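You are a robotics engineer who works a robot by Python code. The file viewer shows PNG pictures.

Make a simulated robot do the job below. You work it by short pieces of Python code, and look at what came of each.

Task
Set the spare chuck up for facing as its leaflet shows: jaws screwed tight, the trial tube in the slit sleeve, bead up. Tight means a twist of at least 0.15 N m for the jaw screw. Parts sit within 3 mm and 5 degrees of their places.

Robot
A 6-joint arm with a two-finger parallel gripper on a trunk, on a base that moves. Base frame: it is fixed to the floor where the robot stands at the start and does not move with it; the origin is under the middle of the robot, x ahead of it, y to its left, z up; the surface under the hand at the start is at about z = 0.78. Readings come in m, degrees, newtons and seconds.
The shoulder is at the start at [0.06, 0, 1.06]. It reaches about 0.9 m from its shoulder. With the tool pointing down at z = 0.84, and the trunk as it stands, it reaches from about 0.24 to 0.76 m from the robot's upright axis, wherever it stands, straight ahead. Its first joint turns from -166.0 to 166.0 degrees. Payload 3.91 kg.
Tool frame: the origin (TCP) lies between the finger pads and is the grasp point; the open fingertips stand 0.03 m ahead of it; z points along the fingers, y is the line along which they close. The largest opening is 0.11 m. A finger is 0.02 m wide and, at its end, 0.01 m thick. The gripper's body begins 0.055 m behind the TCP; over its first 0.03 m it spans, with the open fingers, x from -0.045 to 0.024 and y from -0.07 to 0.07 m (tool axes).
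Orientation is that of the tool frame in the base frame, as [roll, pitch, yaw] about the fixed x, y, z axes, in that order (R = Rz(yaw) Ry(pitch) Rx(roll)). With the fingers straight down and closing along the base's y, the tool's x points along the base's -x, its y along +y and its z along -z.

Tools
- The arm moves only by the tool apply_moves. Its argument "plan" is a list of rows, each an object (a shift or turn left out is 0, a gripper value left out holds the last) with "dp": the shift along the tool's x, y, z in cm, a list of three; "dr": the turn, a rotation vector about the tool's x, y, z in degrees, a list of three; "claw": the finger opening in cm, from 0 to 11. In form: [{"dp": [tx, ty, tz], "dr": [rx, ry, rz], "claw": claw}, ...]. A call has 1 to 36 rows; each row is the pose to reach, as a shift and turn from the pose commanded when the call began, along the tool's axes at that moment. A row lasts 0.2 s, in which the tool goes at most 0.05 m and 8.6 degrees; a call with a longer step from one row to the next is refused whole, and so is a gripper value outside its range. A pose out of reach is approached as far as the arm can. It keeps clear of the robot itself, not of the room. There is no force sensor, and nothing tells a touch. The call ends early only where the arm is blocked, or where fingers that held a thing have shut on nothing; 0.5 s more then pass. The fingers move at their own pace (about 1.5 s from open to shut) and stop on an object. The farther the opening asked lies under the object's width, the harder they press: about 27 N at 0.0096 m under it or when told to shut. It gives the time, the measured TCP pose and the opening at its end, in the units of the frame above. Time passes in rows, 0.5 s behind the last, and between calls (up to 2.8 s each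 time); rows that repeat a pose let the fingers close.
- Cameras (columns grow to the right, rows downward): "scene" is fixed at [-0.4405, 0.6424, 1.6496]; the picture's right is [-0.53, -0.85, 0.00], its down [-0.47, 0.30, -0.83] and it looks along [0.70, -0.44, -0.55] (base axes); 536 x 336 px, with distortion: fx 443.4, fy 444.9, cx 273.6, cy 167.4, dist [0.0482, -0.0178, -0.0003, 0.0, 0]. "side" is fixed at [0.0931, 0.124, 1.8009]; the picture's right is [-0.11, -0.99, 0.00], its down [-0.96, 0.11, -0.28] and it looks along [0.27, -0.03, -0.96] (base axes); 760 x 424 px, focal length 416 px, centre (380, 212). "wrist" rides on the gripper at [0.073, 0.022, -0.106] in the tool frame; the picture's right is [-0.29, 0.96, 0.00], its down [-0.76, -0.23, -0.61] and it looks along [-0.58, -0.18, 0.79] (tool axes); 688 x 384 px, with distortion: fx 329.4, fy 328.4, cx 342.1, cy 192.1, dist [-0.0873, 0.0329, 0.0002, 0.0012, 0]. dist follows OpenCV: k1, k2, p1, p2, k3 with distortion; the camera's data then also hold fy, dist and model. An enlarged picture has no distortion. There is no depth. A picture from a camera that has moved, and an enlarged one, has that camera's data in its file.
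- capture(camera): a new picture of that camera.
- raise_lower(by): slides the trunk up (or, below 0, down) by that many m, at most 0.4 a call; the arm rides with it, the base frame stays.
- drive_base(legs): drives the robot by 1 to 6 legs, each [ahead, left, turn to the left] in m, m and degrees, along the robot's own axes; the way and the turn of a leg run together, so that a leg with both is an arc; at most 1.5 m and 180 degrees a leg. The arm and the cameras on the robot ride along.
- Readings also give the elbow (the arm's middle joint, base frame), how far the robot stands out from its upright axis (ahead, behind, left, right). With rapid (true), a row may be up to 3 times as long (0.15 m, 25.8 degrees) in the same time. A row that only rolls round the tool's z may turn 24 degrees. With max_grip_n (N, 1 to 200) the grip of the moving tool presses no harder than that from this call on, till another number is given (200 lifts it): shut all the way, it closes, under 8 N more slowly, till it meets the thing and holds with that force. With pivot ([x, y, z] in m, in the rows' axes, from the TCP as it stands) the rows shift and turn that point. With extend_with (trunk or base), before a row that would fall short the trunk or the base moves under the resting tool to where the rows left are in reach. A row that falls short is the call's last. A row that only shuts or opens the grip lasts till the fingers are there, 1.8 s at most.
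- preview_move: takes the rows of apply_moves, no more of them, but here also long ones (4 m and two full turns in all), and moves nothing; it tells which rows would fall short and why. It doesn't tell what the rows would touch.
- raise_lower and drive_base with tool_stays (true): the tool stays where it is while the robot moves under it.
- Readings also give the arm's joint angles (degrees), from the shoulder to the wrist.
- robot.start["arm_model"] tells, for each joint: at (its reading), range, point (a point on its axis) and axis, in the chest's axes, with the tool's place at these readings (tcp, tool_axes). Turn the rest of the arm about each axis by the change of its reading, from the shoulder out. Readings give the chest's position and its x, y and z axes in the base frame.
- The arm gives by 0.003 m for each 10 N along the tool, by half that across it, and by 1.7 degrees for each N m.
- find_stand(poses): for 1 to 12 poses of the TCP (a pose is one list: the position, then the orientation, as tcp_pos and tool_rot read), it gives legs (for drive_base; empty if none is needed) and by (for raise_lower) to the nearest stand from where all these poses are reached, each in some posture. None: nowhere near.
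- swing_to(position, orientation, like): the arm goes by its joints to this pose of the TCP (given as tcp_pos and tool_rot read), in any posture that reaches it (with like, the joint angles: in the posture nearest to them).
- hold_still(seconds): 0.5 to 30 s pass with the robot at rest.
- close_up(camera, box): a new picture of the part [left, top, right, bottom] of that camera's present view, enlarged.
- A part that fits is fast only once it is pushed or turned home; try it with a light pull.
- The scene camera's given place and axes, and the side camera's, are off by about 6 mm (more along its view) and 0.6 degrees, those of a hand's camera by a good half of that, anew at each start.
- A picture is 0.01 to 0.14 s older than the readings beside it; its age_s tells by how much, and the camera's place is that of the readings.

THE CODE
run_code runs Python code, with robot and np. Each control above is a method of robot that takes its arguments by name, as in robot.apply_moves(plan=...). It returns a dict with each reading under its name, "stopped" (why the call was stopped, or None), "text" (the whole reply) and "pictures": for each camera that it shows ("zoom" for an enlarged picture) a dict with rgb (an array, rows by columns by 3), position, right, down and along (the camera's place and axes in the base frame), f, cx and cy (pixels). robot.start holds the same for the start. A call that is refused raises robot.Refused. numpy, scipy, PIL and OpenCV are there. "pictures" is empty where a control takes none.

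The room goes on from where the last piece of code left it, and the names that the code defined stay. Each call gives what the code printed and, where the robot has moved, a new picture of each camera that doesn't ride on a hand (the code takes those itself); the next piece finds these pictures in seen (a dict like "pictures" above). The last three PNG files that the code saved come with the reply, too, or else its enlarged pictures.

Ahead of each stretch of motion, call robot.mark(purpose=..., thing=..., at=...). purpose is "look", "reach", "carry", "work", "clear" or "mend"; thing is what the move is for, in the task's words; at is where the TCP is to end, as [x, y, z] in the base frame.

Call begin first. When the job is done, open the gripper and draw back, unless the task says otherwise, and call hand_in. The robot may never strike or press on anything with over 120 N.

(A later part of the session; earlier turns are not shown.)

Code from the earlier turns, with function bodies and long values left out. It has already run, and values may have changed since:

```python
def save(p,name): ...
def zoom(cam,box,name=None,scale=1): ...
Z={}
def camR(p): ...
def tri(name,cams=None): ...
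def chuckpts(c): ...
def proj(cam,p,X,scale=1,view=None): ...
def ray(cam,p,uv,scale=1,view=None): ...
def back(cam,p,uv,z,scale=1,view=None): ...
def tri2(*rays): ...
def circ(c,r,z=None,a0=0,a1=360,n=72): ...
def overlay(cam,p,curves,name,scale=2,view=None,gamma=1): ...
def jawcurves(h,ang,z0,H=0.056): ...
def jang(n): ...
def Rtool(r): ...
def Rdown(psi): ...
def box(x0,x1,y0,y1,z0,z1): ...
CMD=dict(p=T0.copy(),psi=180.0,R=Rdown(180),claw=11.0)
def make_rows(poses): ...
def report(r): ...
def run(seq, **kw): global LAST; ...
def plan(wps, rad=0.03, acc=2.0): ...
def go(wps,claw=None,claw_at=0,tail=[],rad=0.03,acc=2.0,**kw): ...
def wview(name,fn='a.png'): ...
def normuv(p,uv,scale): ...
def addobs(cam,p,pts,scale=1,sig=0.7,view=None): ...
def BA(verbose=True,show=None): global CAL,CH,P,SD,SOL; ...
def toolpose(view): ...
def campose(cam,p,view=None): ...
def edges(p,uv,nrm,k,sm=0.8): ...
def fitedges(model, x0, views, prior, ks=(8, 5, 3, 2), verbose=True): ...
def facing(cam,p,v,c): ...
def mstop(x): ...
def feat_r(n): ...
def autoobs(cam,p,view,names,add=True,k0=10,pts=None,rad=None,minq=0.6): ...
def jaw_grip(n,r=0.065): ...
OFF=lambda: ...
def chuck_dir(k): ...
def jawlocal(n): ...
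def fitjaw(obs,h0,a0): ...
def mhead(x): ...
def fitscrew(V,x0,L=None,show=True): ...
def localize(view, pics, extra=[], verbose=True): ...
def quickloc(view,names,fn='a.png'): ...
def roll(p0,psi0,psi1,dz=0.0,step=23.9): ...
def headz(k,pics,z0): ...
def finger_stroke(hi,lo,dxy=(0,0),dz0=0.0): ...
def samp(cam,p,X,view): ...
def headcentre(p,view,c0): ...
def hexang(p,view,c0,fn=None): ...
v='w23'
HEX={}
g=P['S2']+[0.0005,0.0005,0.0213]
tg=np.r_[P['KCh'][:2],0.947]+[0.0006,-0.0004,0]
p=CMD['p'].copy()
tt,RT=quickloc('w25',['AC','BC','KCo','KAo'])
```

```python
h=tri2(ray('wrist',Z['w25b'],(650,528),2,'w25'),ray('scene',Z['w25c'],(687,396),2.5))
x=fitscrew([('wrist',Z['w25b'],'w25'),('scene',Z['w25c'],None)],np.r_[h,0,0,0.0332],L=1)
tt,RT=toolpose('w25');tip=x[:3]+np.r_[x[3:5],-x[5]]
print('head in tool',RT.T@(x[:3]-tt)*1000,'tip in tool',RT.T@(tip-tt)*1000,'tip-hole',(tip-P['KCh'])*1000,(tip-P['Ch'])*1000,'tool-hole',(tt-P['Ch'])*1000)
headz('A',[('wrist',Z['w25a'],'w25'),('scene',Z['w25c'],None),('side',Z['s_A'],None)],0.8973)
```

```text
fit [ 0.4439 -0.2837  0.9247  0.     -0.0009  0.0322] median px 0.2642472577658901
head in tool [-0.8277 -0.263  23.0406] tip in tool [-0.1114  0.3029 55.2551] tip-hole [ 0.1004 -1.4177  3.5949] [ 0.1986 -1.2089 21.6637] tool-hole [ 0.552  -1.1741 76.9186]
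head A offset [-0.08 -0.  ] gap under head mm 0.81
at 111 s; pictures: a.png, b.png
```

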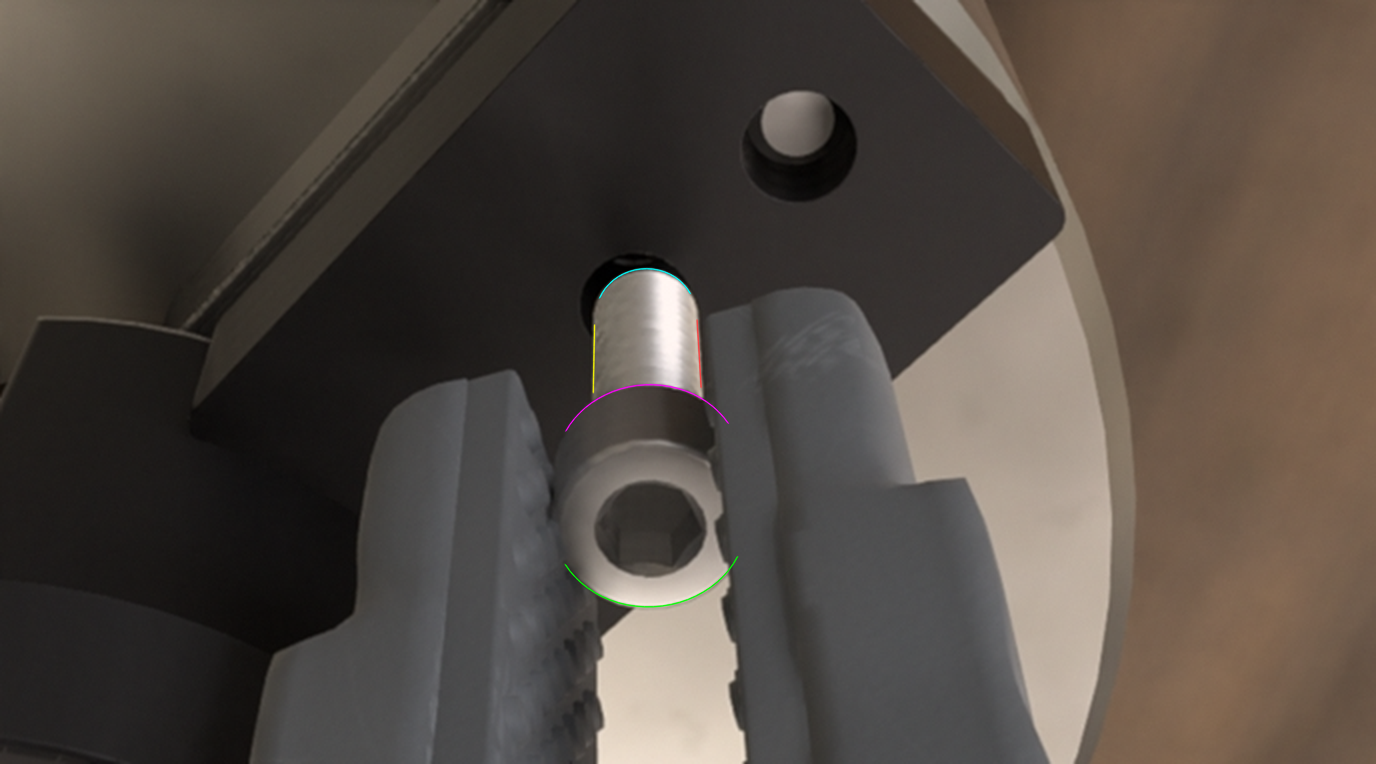

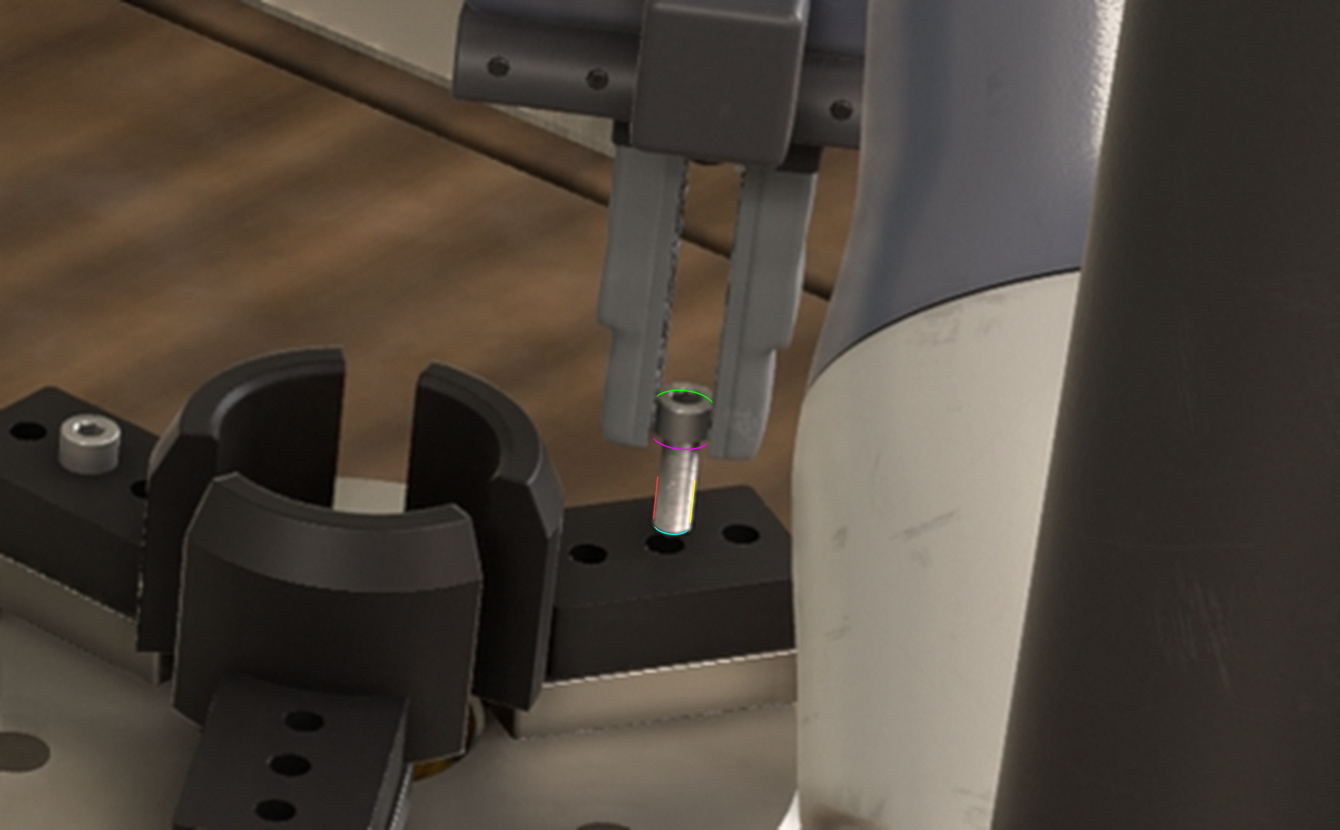

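```python
p=CMD['p']+[0.0001,0.0007,0]
r=run([[p-[0,0,z],310.5,None] for z in(0.001,0.003,0.0055,0.008,0.012,0.016,0.0195,0.022,0.0235)])
tt,RT=quickloc('w26',['AC','KCo','KAo']);print((tt-P['Ch'])*1000)
Z['w26b']=zoom('wrist',[270,80,440,190],'b.png',2)
Z['w26c']=zoom('scene',[320,112,409,168],'c.png',2.5)
hexang(Z['w26b'],'w26',np.r_[P['Ch'][:2],0.9033]);
```

```text
t 113.0 cmd [ 0.4445 -0.2829  0.9235] 310.5 | read-cmd mm [ 0.6 -0.3  1.5] deg [0.01 0.14 0.2 ] gap 0.0118 J [36.4, 41.9, 0.0, 83.7, -0.1, 54.5, -167.0] chest z 1.0588 stopped None
cam in tool [ 0.0715  0.0242 -0.1056] [-0.2902  0.9569  0.0013 -0.7606 -0.2298 -0.6072 -0.5807 -0.1772  0.7946]
AC [ 0.84 -0.17  0.99] 1.0 | 
KCo [ 1.26 -2.37  0.91] 0.9 | KAo [ 1.16 -0.4   0.95] 1.0 | 
w26 true-cmd mm [-0.39  0.14  1.51] [0.02 0.1  0.1 ] maxres 2.3
[ 0.406   0.6487 54.2316]
hex corner at 19.5 deg; centre [ 0.444  -0.2827  0.9033] contrast 2.86
at 113 s; pictures: scene, side, a.png, b.png, c.png
```

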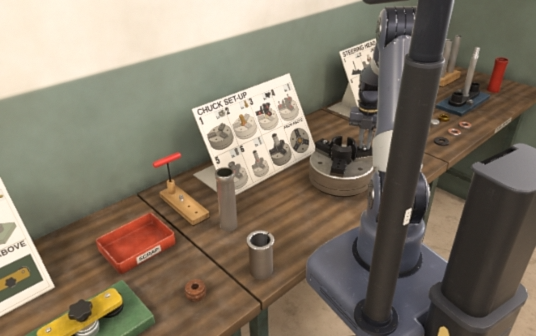

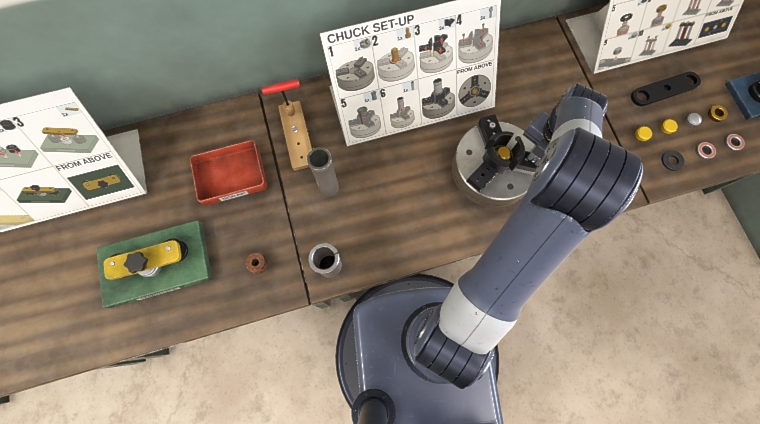

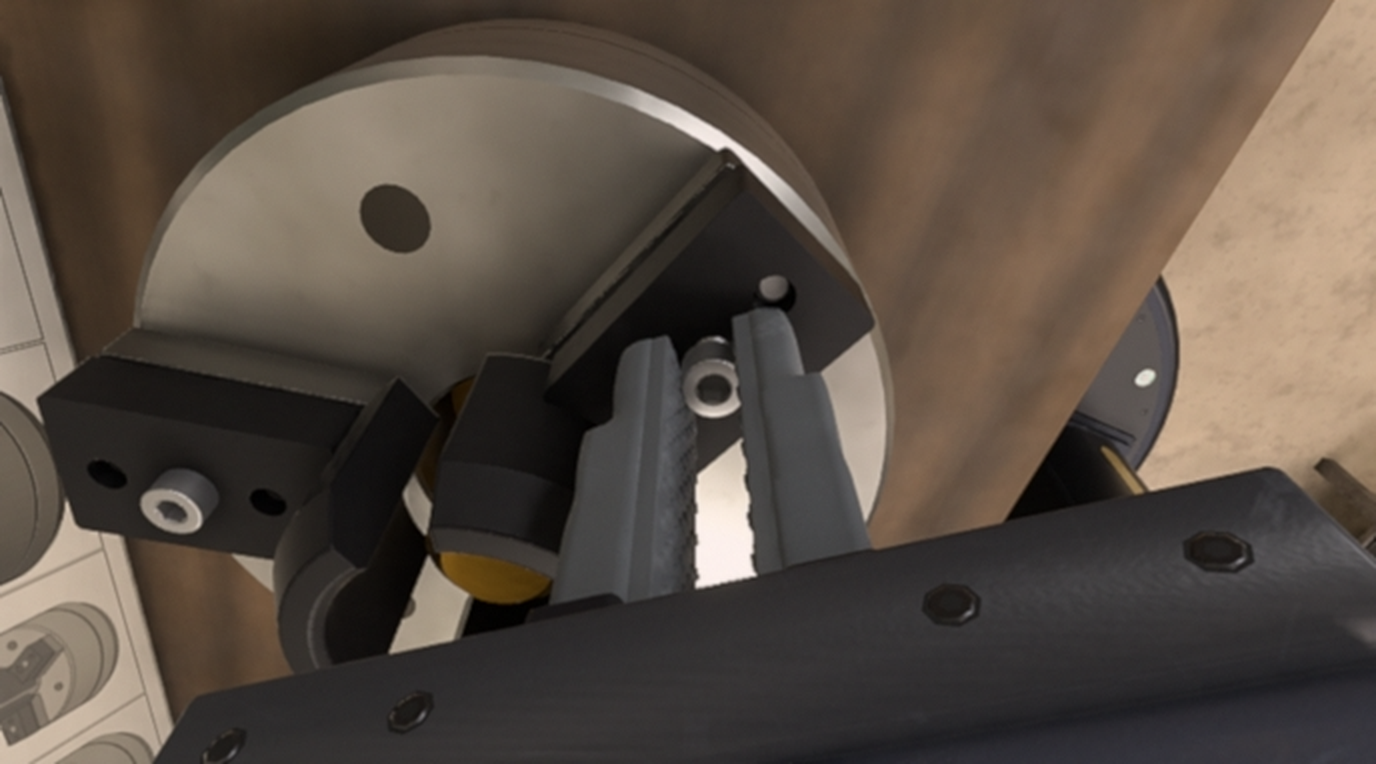

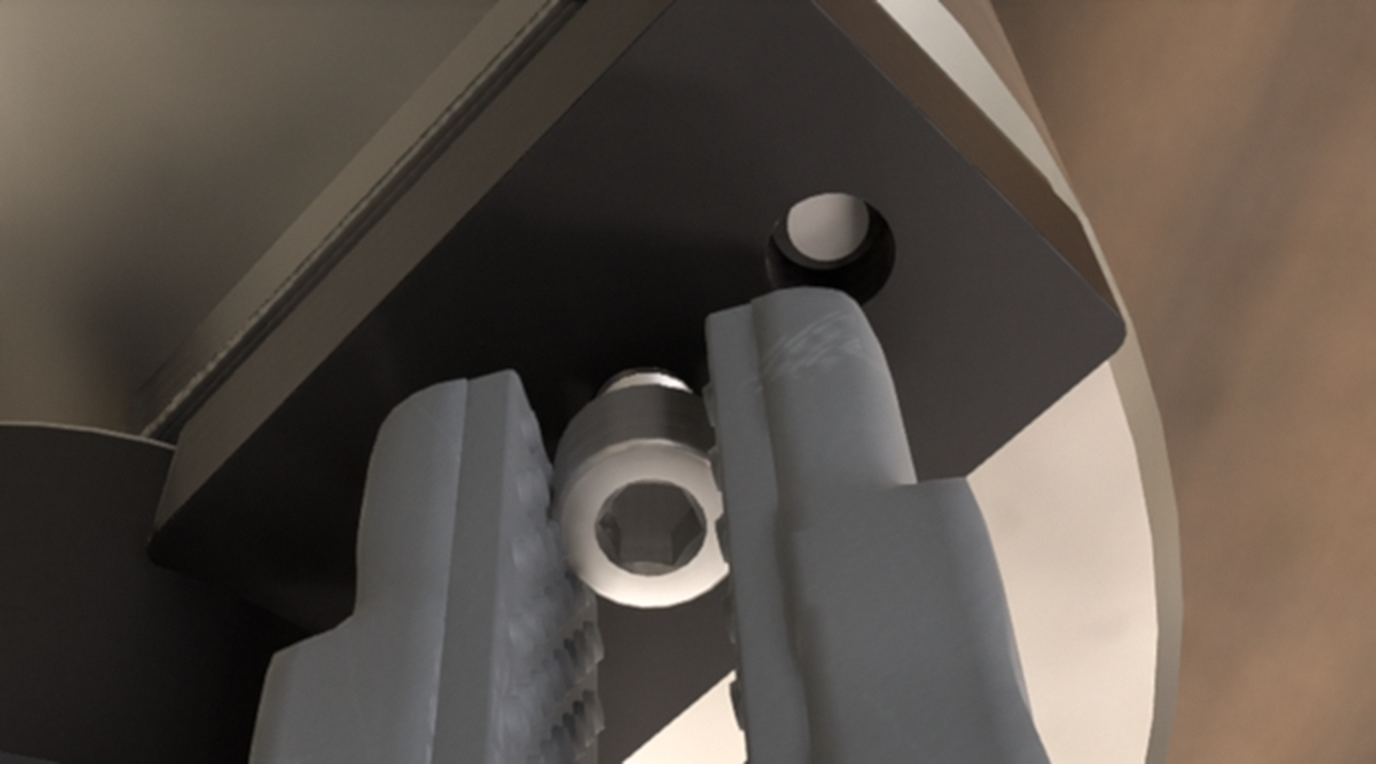

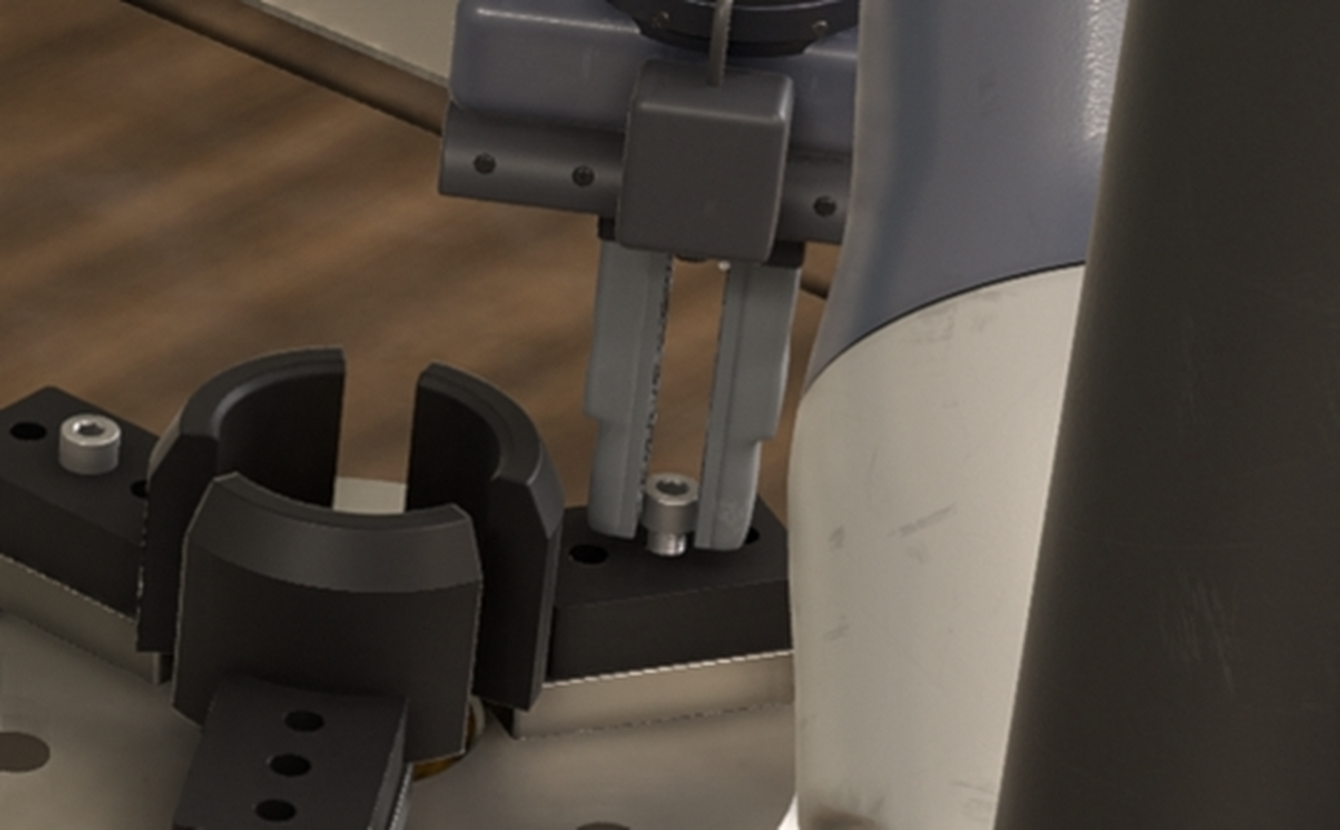

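```python
headz('C',[('wrist',Z['w26b'],'w26'),('scene',Z['w26c'],None)],0.9031)
robot.mark(purpose='work',thing='second jaw screw',at=[0.4442,-0.2834,0.921])
p=np.array([0.4442,-0.2834,0.9230])
r=run([[p,310.5,None]]+roll(p,310.5,-23.5,-0.0012))
def check(v,k,names,z,box):
    tt,RT=quickloc(v,names,None);print((tt-P[k+'h'])*1000)
    Z[v+'b']=zoom('wrist',[270,80,440,190],'b.png',1.5)
    HEX[k]=hexang(Z[v+'b'],v,np.r_[P[k+'h'][:2],z],'a.png')
    Z[v+'c']=zoom('scene',box,'c.png',2.5)
check('w27','C',['AC','KAo','KAi'],0.902,[320,112,409,168])
```

```text
head C offset [0.34 0.61] gap under head mm 6.51
t 116.5 cmd [ 0.4442 -0.2834  0.9218] -23.5 | read-cmd mm [-0.2  0.5  2.3] deg [-0.05  0.13 -0.4 ] gap 0.0117 J [36.3, 42.0, 0.0, 83.8, -0.3, 54.1, 167.8] chest z 1.0588 stopped None
cam in tool [ 0.0724  0.0229 -0.106 ] [-0.2918  0.9565 -0.003  -0.7595 -0.2337 -0.6071 -0.5814 -0.1749  0.7946]
AC [0.82 0.55 1.  ] 1.0 | 
Traceback (most recent call last):
  File "code49", line 11, in <module>
    check('w27','C',['AC','KAo','KAi'],0.902,[320,112,409,168])
    ~~~~~^^^^^^^^^^^^^^^^^^^^^^^^^^^^^^^^^^^^^^^^^^^^^^^^^^^^^^
  File "code49", line 7, in check
    tt,RT=quickloc(v,names,None);print((tt-P[k+'h'])*1000)
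          ~~~~~~~~^^^^^^^^^^^^^^
  File "code39", line 21, in quickloc
    o.update(autoobs('wrist',p,view,[n for n in names if n[0]=='K'],add=False,k0=6,rad=0.0043,minq=0.7))
             ~~~~~~~^^^^^^^^^^^^^^^^^^^^^^^^^^^^^^^^^^^^^^^^^^^^^^^^^^^^^^^^^^^^^^^^^^^^^^^^^^^^^^^^^^^
  File "code21", line 10, in autoobs
    X=P[n] if pts is None or n not in pts else pts[n]
      ~^^^
KeyError: 'KAi'
at 116 s; pictures: scene, side, 186_zoom.png
```

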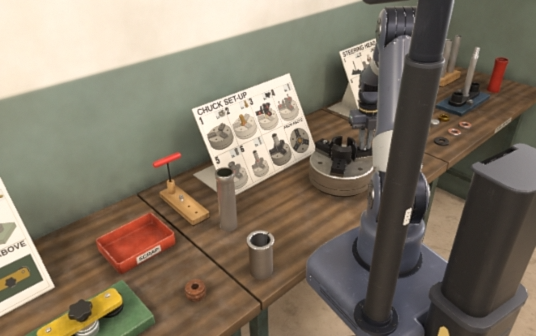

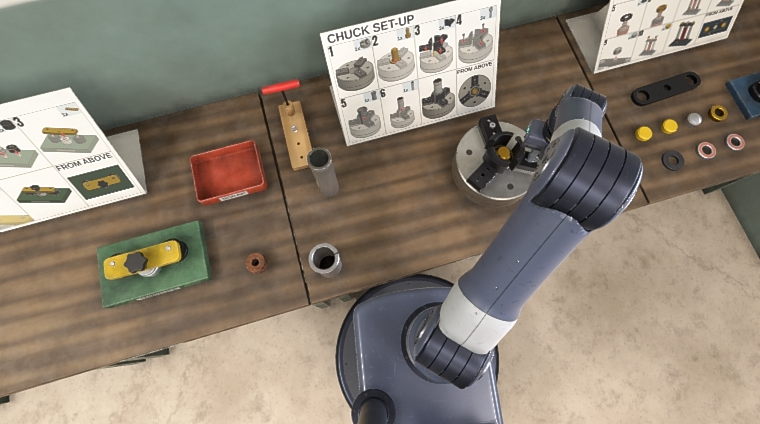

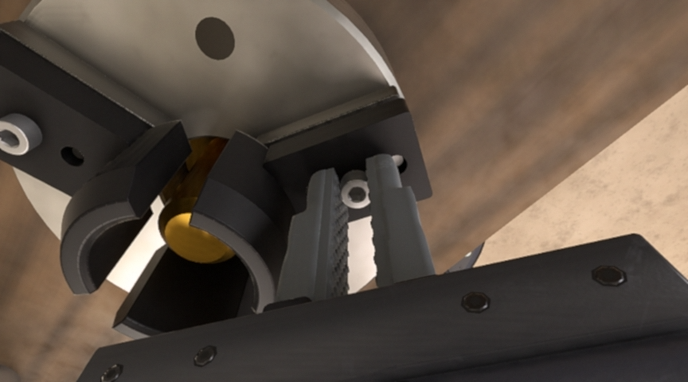

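```python
P['KAi']=2*P['KAh']-P['KAo']
check('w27','C',['AC','KAi'],0.902,[320,112,409,168])
headz('C',[('wrist',Z['w27b'],'w27'),('scene',Z['w27c'],None)],0.902)
```

```text
cam in tool [ 0.0724  0.0229 -0.106 ] [-0.2918  0.9565 -0.003  -0.7595 -0.2337 -0.6071 -0.5814 -0.1749  0.7946]
AC [0.83 0.57 1.  ] 1.0 | 
KAi [0.02 0.61 0.97] 1.0 | 
w27 true-cmd mm [-0.45  0.24  2.  ] [-0.12  0.16 -0.45] maxres 0.7
[ 0.072   0.2419 53.0245]
hex corner at 38.0 deg; centre [ 0.4436 -0.2832  0.902 ] contrast 2.7
head C offset [0.05 0.12] gap under head mm 5.21
at 116 s; pictures: b.png, a.png, c.png
```

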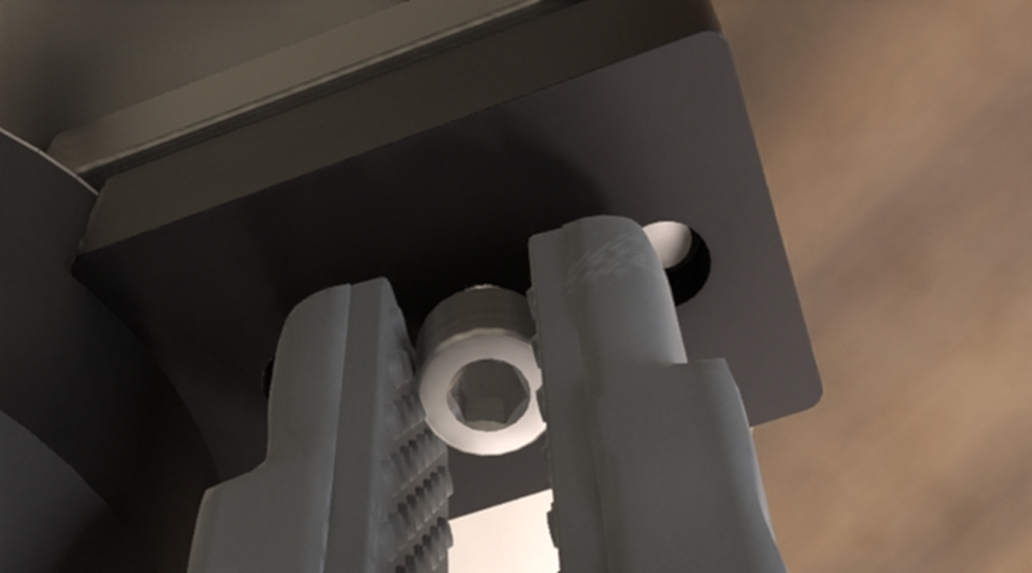

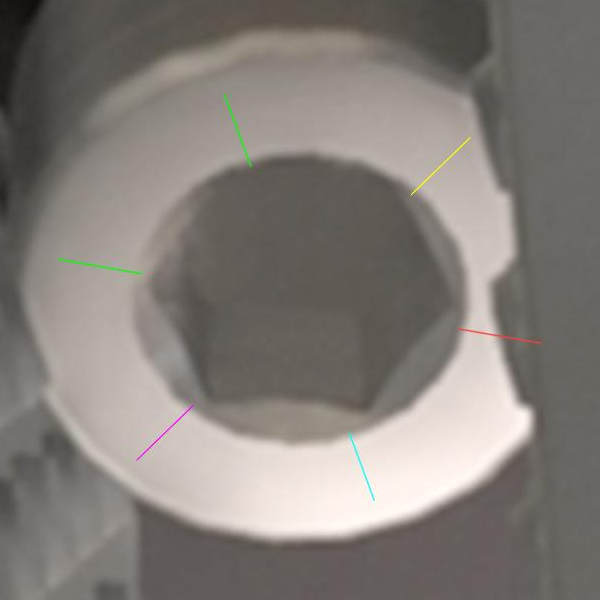

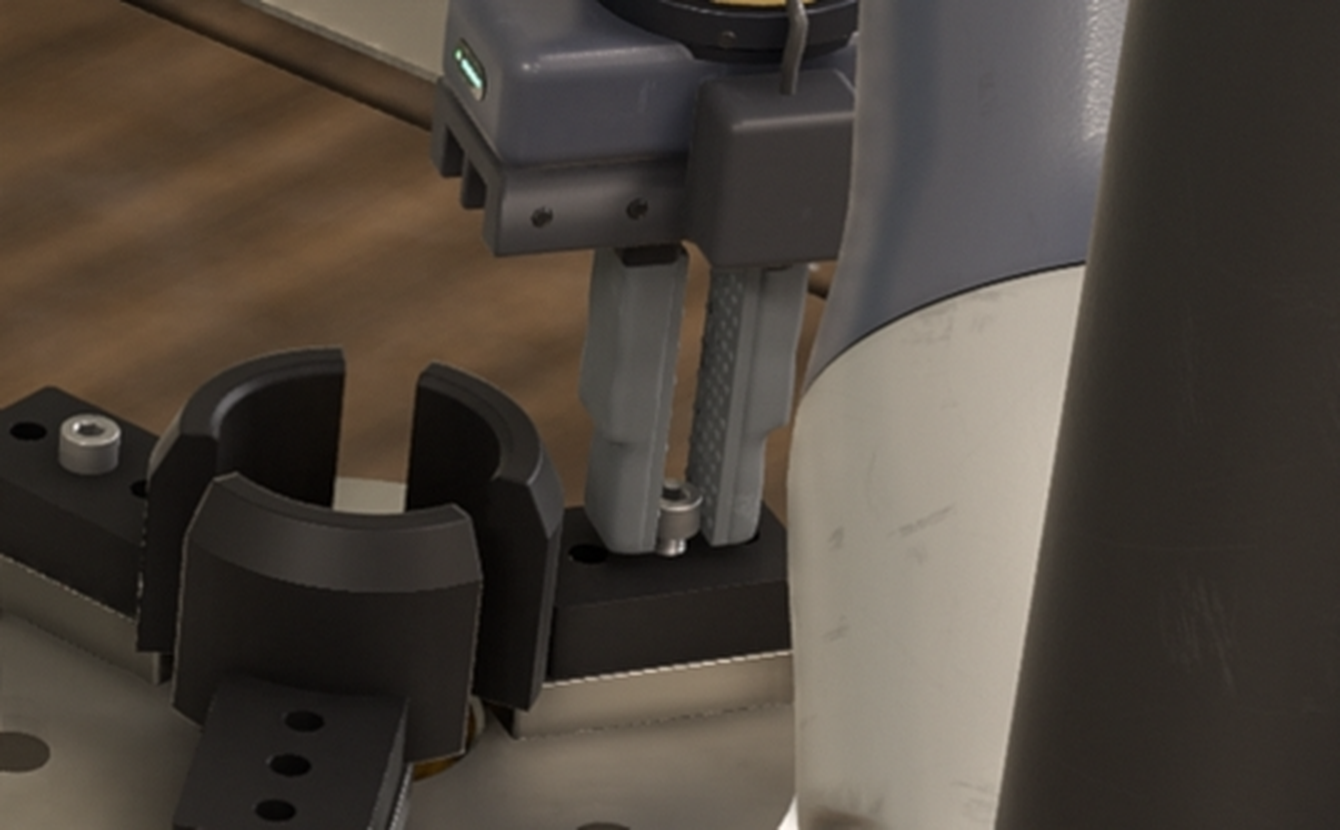

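```python
try:
    r=finger_stroke(310.5,-23.5,dz0=0.0038)
except robot.Refused as e:
    print('refused',e)
    run([[CMD['p']+[0,0,0.002],CMD['psi'],1.8],[CMD['p']+[0,0,0.0038],CMD['psi'],1.8]])
    r=finger_stroke(310.5,-23.5)
for i in range(3):
    if r['stopped'] or not(0.011<r['finger_gap']<0.0135): break
    r=finger_stroke(310.5,-23.5)
check('w28','C',['AC','KAi'],0.8974,[320,112,409,168])
headz('C',[('wrist',Z['w28b'],'w28'),('scene',Z['w28c'],None)],0.8974)
```

```text
t 124.2 cmd [ 0.4442 -0.2834  0.9244] -23.5 | read-cmd mm [-1.  -0.1  0.7] deg [ 0.13  0.05 -0.2 ] gap 0.0122 J [36.5, 41.9, 0.0, 83.6, 0.1, 54.5, 167.2] chest z 1.0587 stopped None
t 131.5 cmd [ 0.4442 -0.2834  0.9233] -23.5 | read-cmd mm [-0.7 -0.6  0.4] deg [ 0.21  0.24 -0.  ] gap 0.0118 J [36.4, 42.2, 0.0, 83.5, -0.1, 54.7, 167.1] chest z 1.0587 stopped None
t 138.9 cmd [ 0.4442 -0.2834  0.9221] -23.5 | read-cmd mm [-0.9 -0.2 -0.4] deg [ 0.04  0.09 -0.1 ] gap 0.0126 J [36.5, 42.3, 0.0, 83.7, 0.1, 54.2, 167.0] chest z 1.0587 stopped None
t 146.3 cmd [ 0.4442 -0.2834  0.921 ] -23.5 | read-cmd mm [-1.4  0.   0.4] deg [-0.06  0.36 -0.3 ] gap 0.0114 J [36.3, 42.3, 0.0, 83.7, -0.3, 54.2, 167.5] chest z 1.0587 stopped None
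cam in tool [ 0.0724  0.0212 -0.1047] [-0.2876  0.9578 -0.0003 -0.7595 -0.2282 -0.6092 -0.5835 -0.175   0.793 ]
AC [2.59 0.83 1.  ] 1.0 | 
KAi [ 1.72 -0.41  0.97] 1.0 | 
w28 true-cmd mm [-1.08  0.83 -0.04] [-0.02  0.37 -0.17] maxres 1.2
[-0.5639  0.8337 50.1457]
hex corner at 31.0 deg; centre [ 0.4434 -0.2828  0.8974] contrast 2.46
head C offset [-0.17  0.59] gap under head mm 0.61
at 146 s; pictures: scene, side, b.png, a.png, c.png
```

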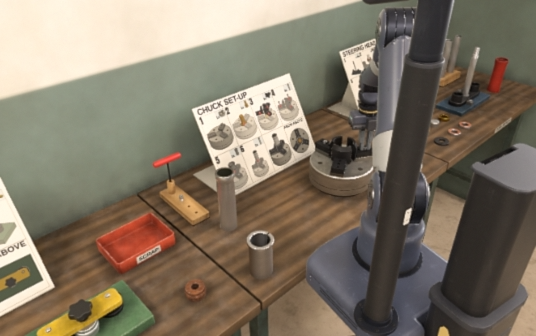

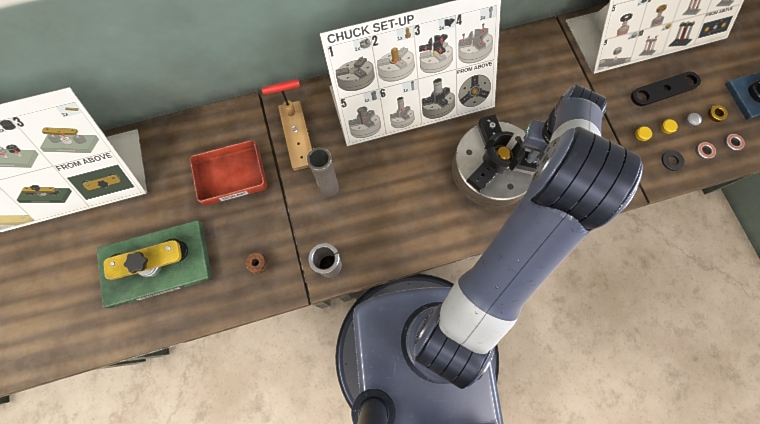

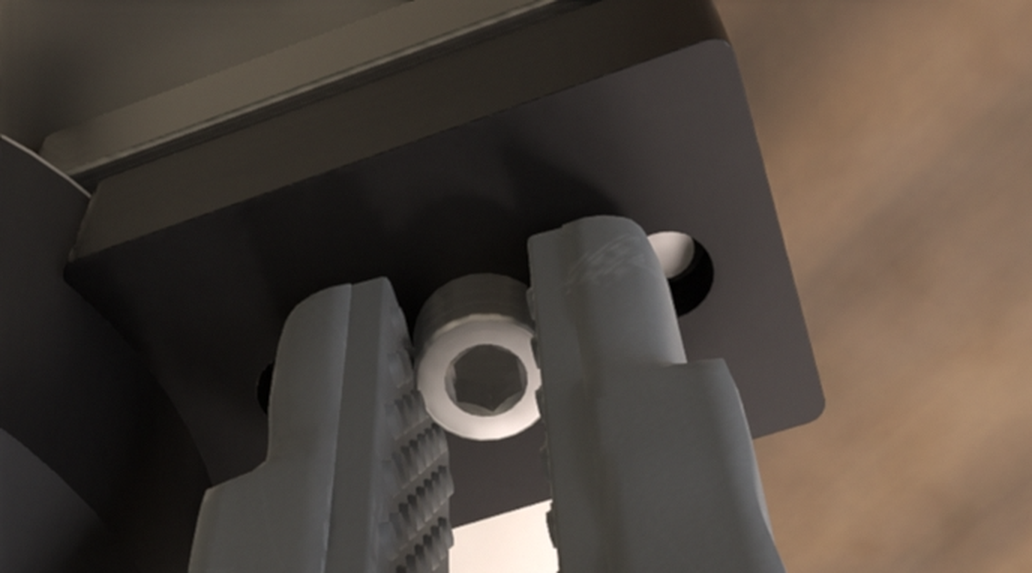

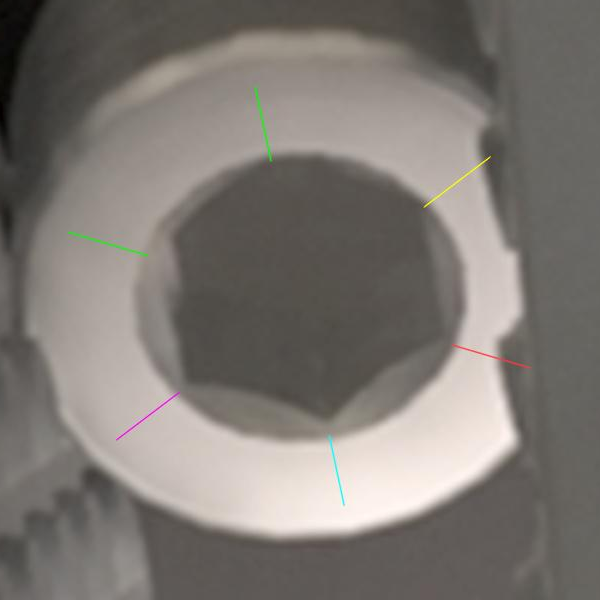

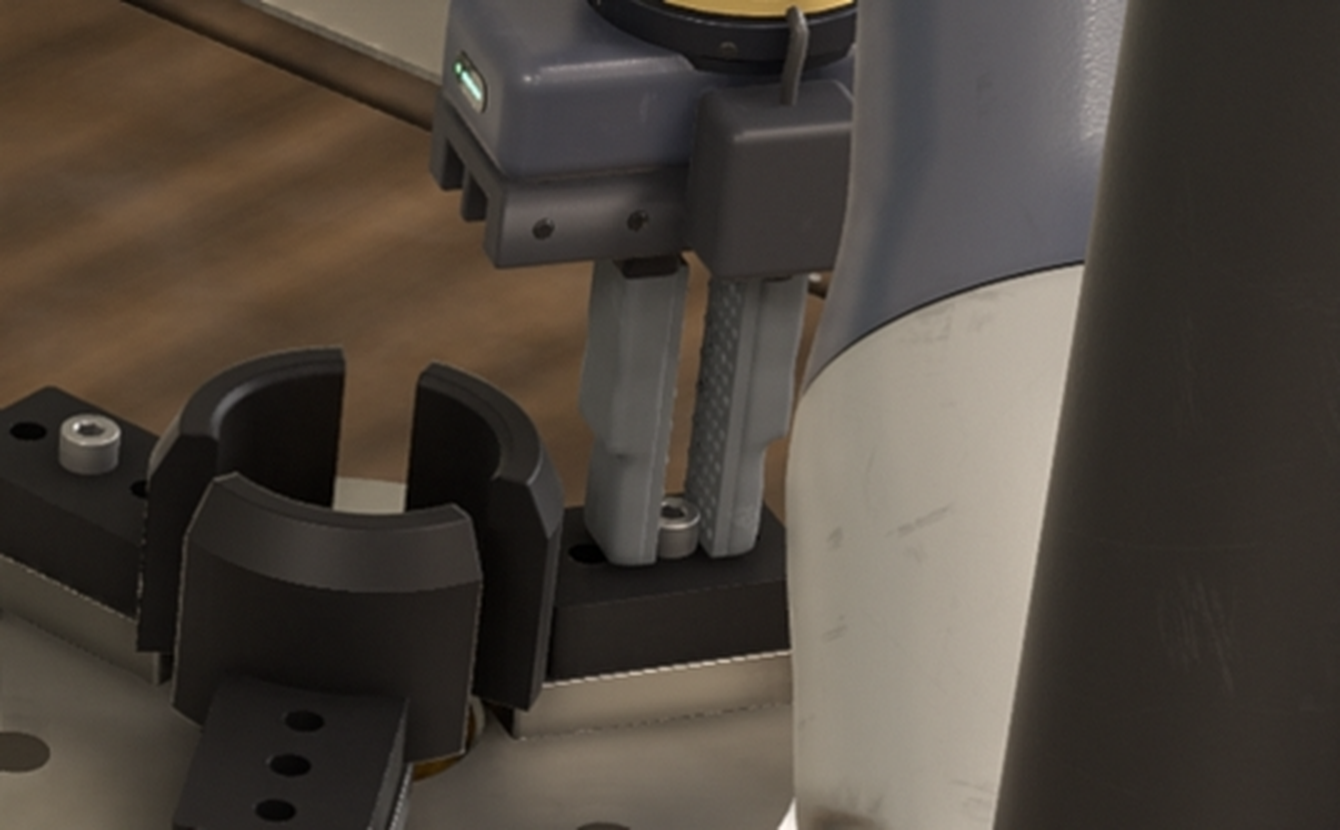

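```python
e1=back('side',Z['s_k1'],(384,254),P['hand'][2],2);e2=back('side',Z['s_k1'],(828,151),P['hand'][2],2);HANG=np.degrees(np.arctan2(*(e1-e2)[1::-1]));print(e1,e2,HANG,np.linalg.norm(e1-e2))
robot.mark(purpose='clear',thing='second jaw screw',at=CMD['p'].tolist())
run([[CMD['p'],CMD['psi'],1.9]])
psi=187.5;ex=Rdown(psi)[:,0]
g=P['S3']+[0.001,0.0002,0.0218]+ex*0.004
robot.mark(purpose='reach',thing='third jaw screw',at=g.tolist())
p=CMD['p'].copy()
r=go([([p[0],p[1],0.99],0,0.03),(np.r_[(g+ex*0.04)[:2],0.99],160,0.045),(g+ex*0.018+[0,0,0.02],psi,0.04),(g,psi,0.009)],rad=0.03,claw=2.4,claw_at=8)
wview('w29','a.png')
Z['w29b']=zoom('wrist',[270,80,440,190],'b.png',2)
Z['w29c']=zoom('scene',[130,145,230,207],'c.png',2.5)
```

```text
[0.6785 0.3453 0.9234] [0.6926 0.255  0.9234] 98.81506877234034 0.09141416515211505
t 147.2 cmd [ 0.4442 -0.2834  0.921 ] -23.5 | read-cmd mm [-0.4  0.3  0.2] deg [-0.24  0.21  0.  ] gap 0.0186 J [36.3, 42.3, 0.0, 83.9, -0.3, 53.9, 167.4] chest z 1.0587 stopped None
t 154.4 cmd [0.6278 0.2908 0.8392] 187.5 | read-cmd mm [0.6 1.6 1.4] deg [-0.11  0.09  0.2 ] gap 0.0237 J [-27.1, 72.2, 0.0, 39.7, 0.0, 68.2, 19.5] chest z 1.0597 stopped None
cam in tool [ 0.0726  0.021  -0.1058] [-0.2924  0.9563  0.0005 -0.7599 -0.232  -0.6073 -0.5806 -0.1779  0.7945]
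at 154 s; pictures: scene, side, a.png, b.png, c.png
```

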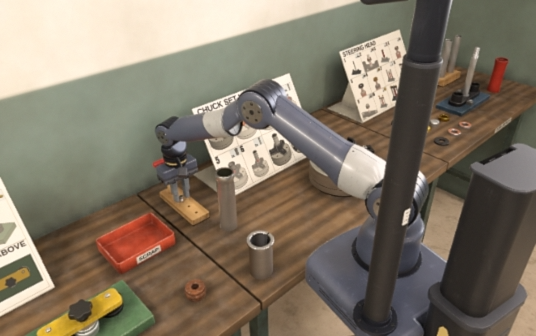

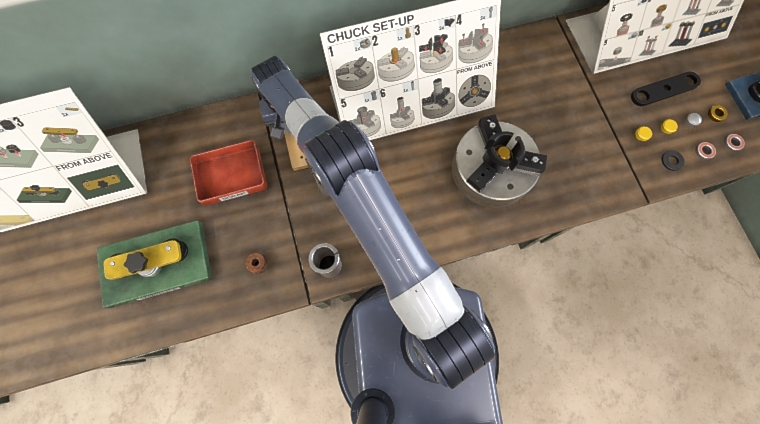

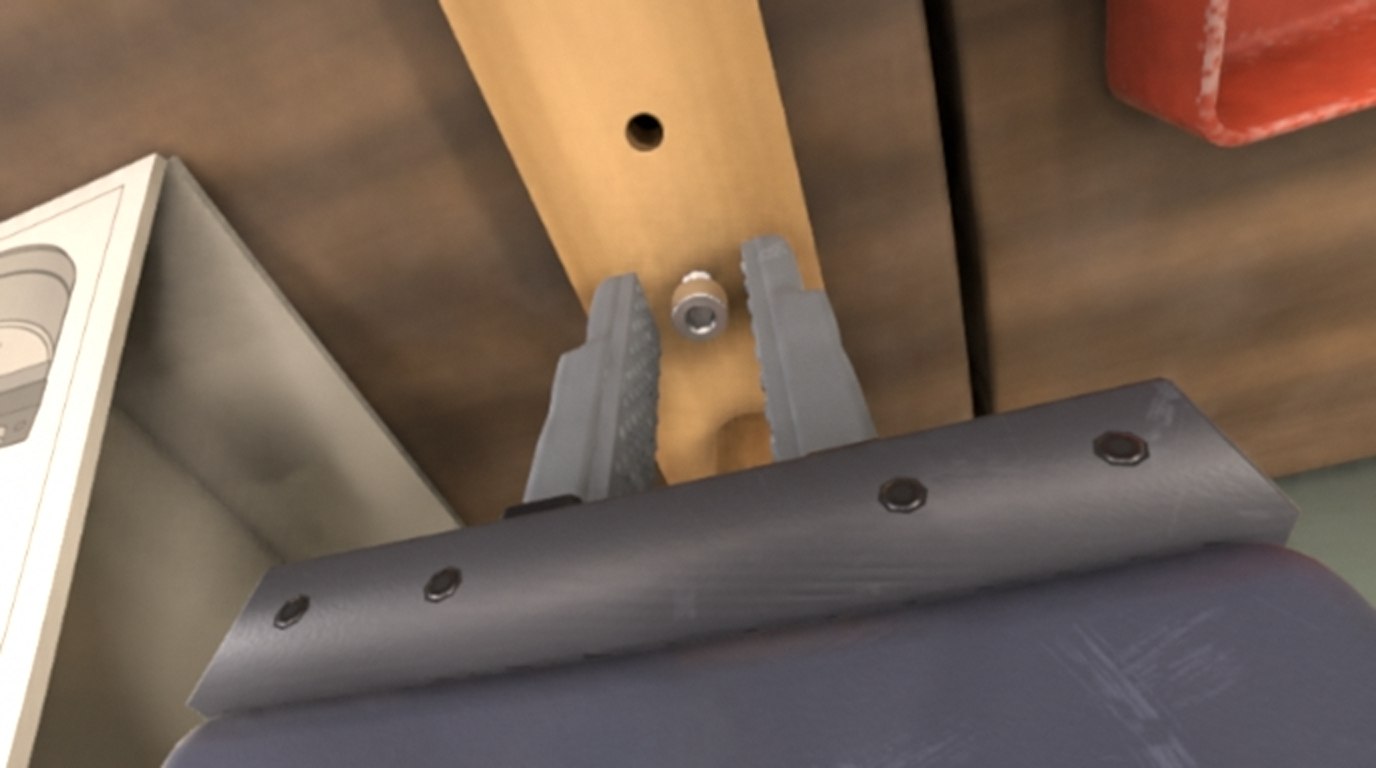

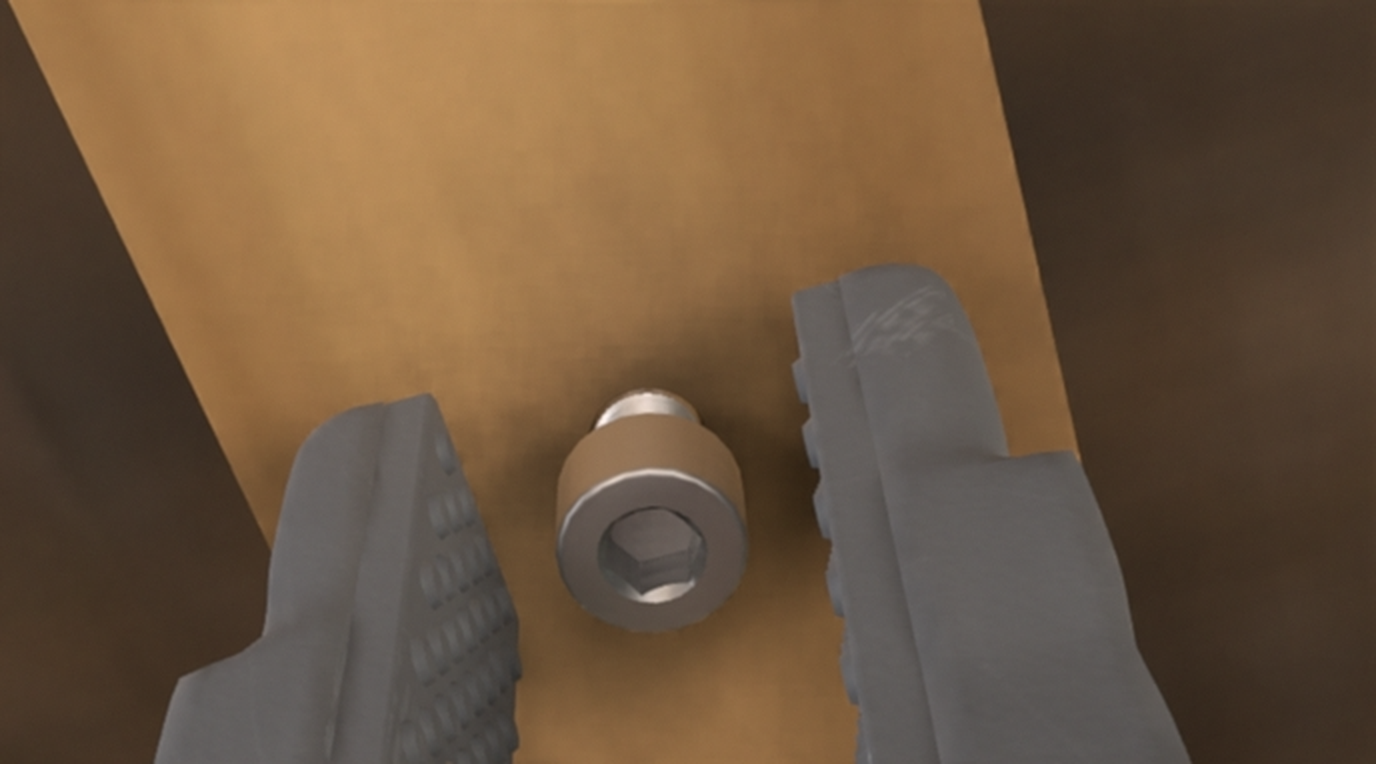

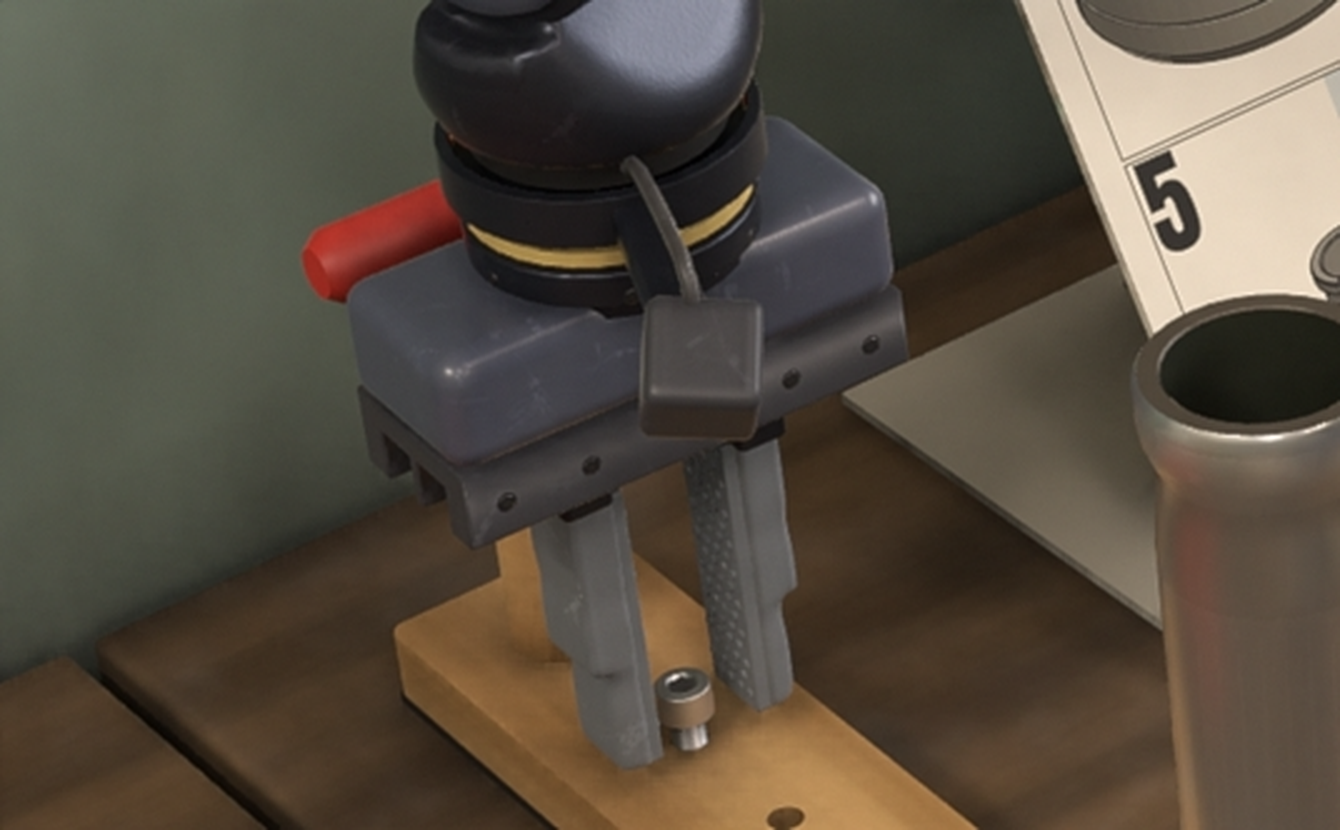

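```python
tt,RT=localize('w29',[('wrist',Z['w29b'],2,dict(S3=(652,555))),('scene',Z['w29c'],2.5,dict(T4=(506,502),T3=(591,466),T2=(792,378),T1=(870,344)))]);hl=RT.T@(P['S3']-tt);print(hl*1000)
Z['s_AC']=zoom('side',[440,105,567,176])
run([[CMD['p'],CMD['psi'],0.0]])
tg=np.r_[P['KBh'][:2],0.948]+[0.0005,0.0,0]-Rdown(323.5)[:,0]*hl[0]
robot.mark(purpose='carry',thing='third jaw screw',at=[tg[0],tg[1],0.925])
p=CMD['p'].copy();psi=CMD['psi']
r=go([(p+[0,0,0.03],psi,0.014),(p+ex*0.02+[0,0,0.08],psi,0.035),(np.r_[(p+ex*0.04)[:2],1.01],psi+15,0.04),([tg[0],tg[1],1.005],315,0.045),(tg+[0,0,0.015],323.5,0.025),(tg,323.5,0.008)],rad=0.025)
tt,RT=quickloc('w30',['AB','BC','KBo','KBi'])
Z['w30b']=zoom('wrist',[270,80,440,190],'b.png',2)
Z['w30c']=zoom('scene',[295,122,384,178],'c.png',2.5)
```

```text
w29 true-cmd mm [0.29 0.77 1.08] [-0.29  0.2   0.09] maxres 2.1
[-2.6892 -0.6973 22.8692]
t 155.2 cmd [0.6278 0.2908 0.8392] 187.5 | read-cmd mm [1.  1.5 1.2] deg [-0.13  0.19  0.2 ] gap 0.0125 J [-27.1, 72.3, 0.0, 39.5, 0.0, 68.4, 19.5] chest z 1.0597 stopped None
t 161.2 cmd [ 0.4233 -0.1572  0.948 ] 323.5 | read-cmd mm [-1.2  1.7 -0.3] deg [-0.06 -0.08 -0.2 ] gap 0.0122 J [23.2, 29.7, 0.0, 100.0, -0.1, 50.2, -166.5] chest z 1.0597 stopped None
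cam in tool [ 0.0727  0.0219 -0.1058] [-0.2901  0.957  -0.0011 -0.7595 -0.2309 -0.6082 -0.5823 -0.1756  0.7938]
AB [1.56 2.13 1.  ] 1.0 | BC [1.08 2.13 0.99] 1.0 | 
KBo [1.55 1.64 1.05] 0.9 | KBi [1.53 2.94 0.92] 0.92 | 
w30 true-cmd mm [-0.31  1.48 -0.67] [-0.07 -0.06 -0.21] maxres 1.4
at 161 s; pictures: scene, side, a.png, b.png, c.png
```

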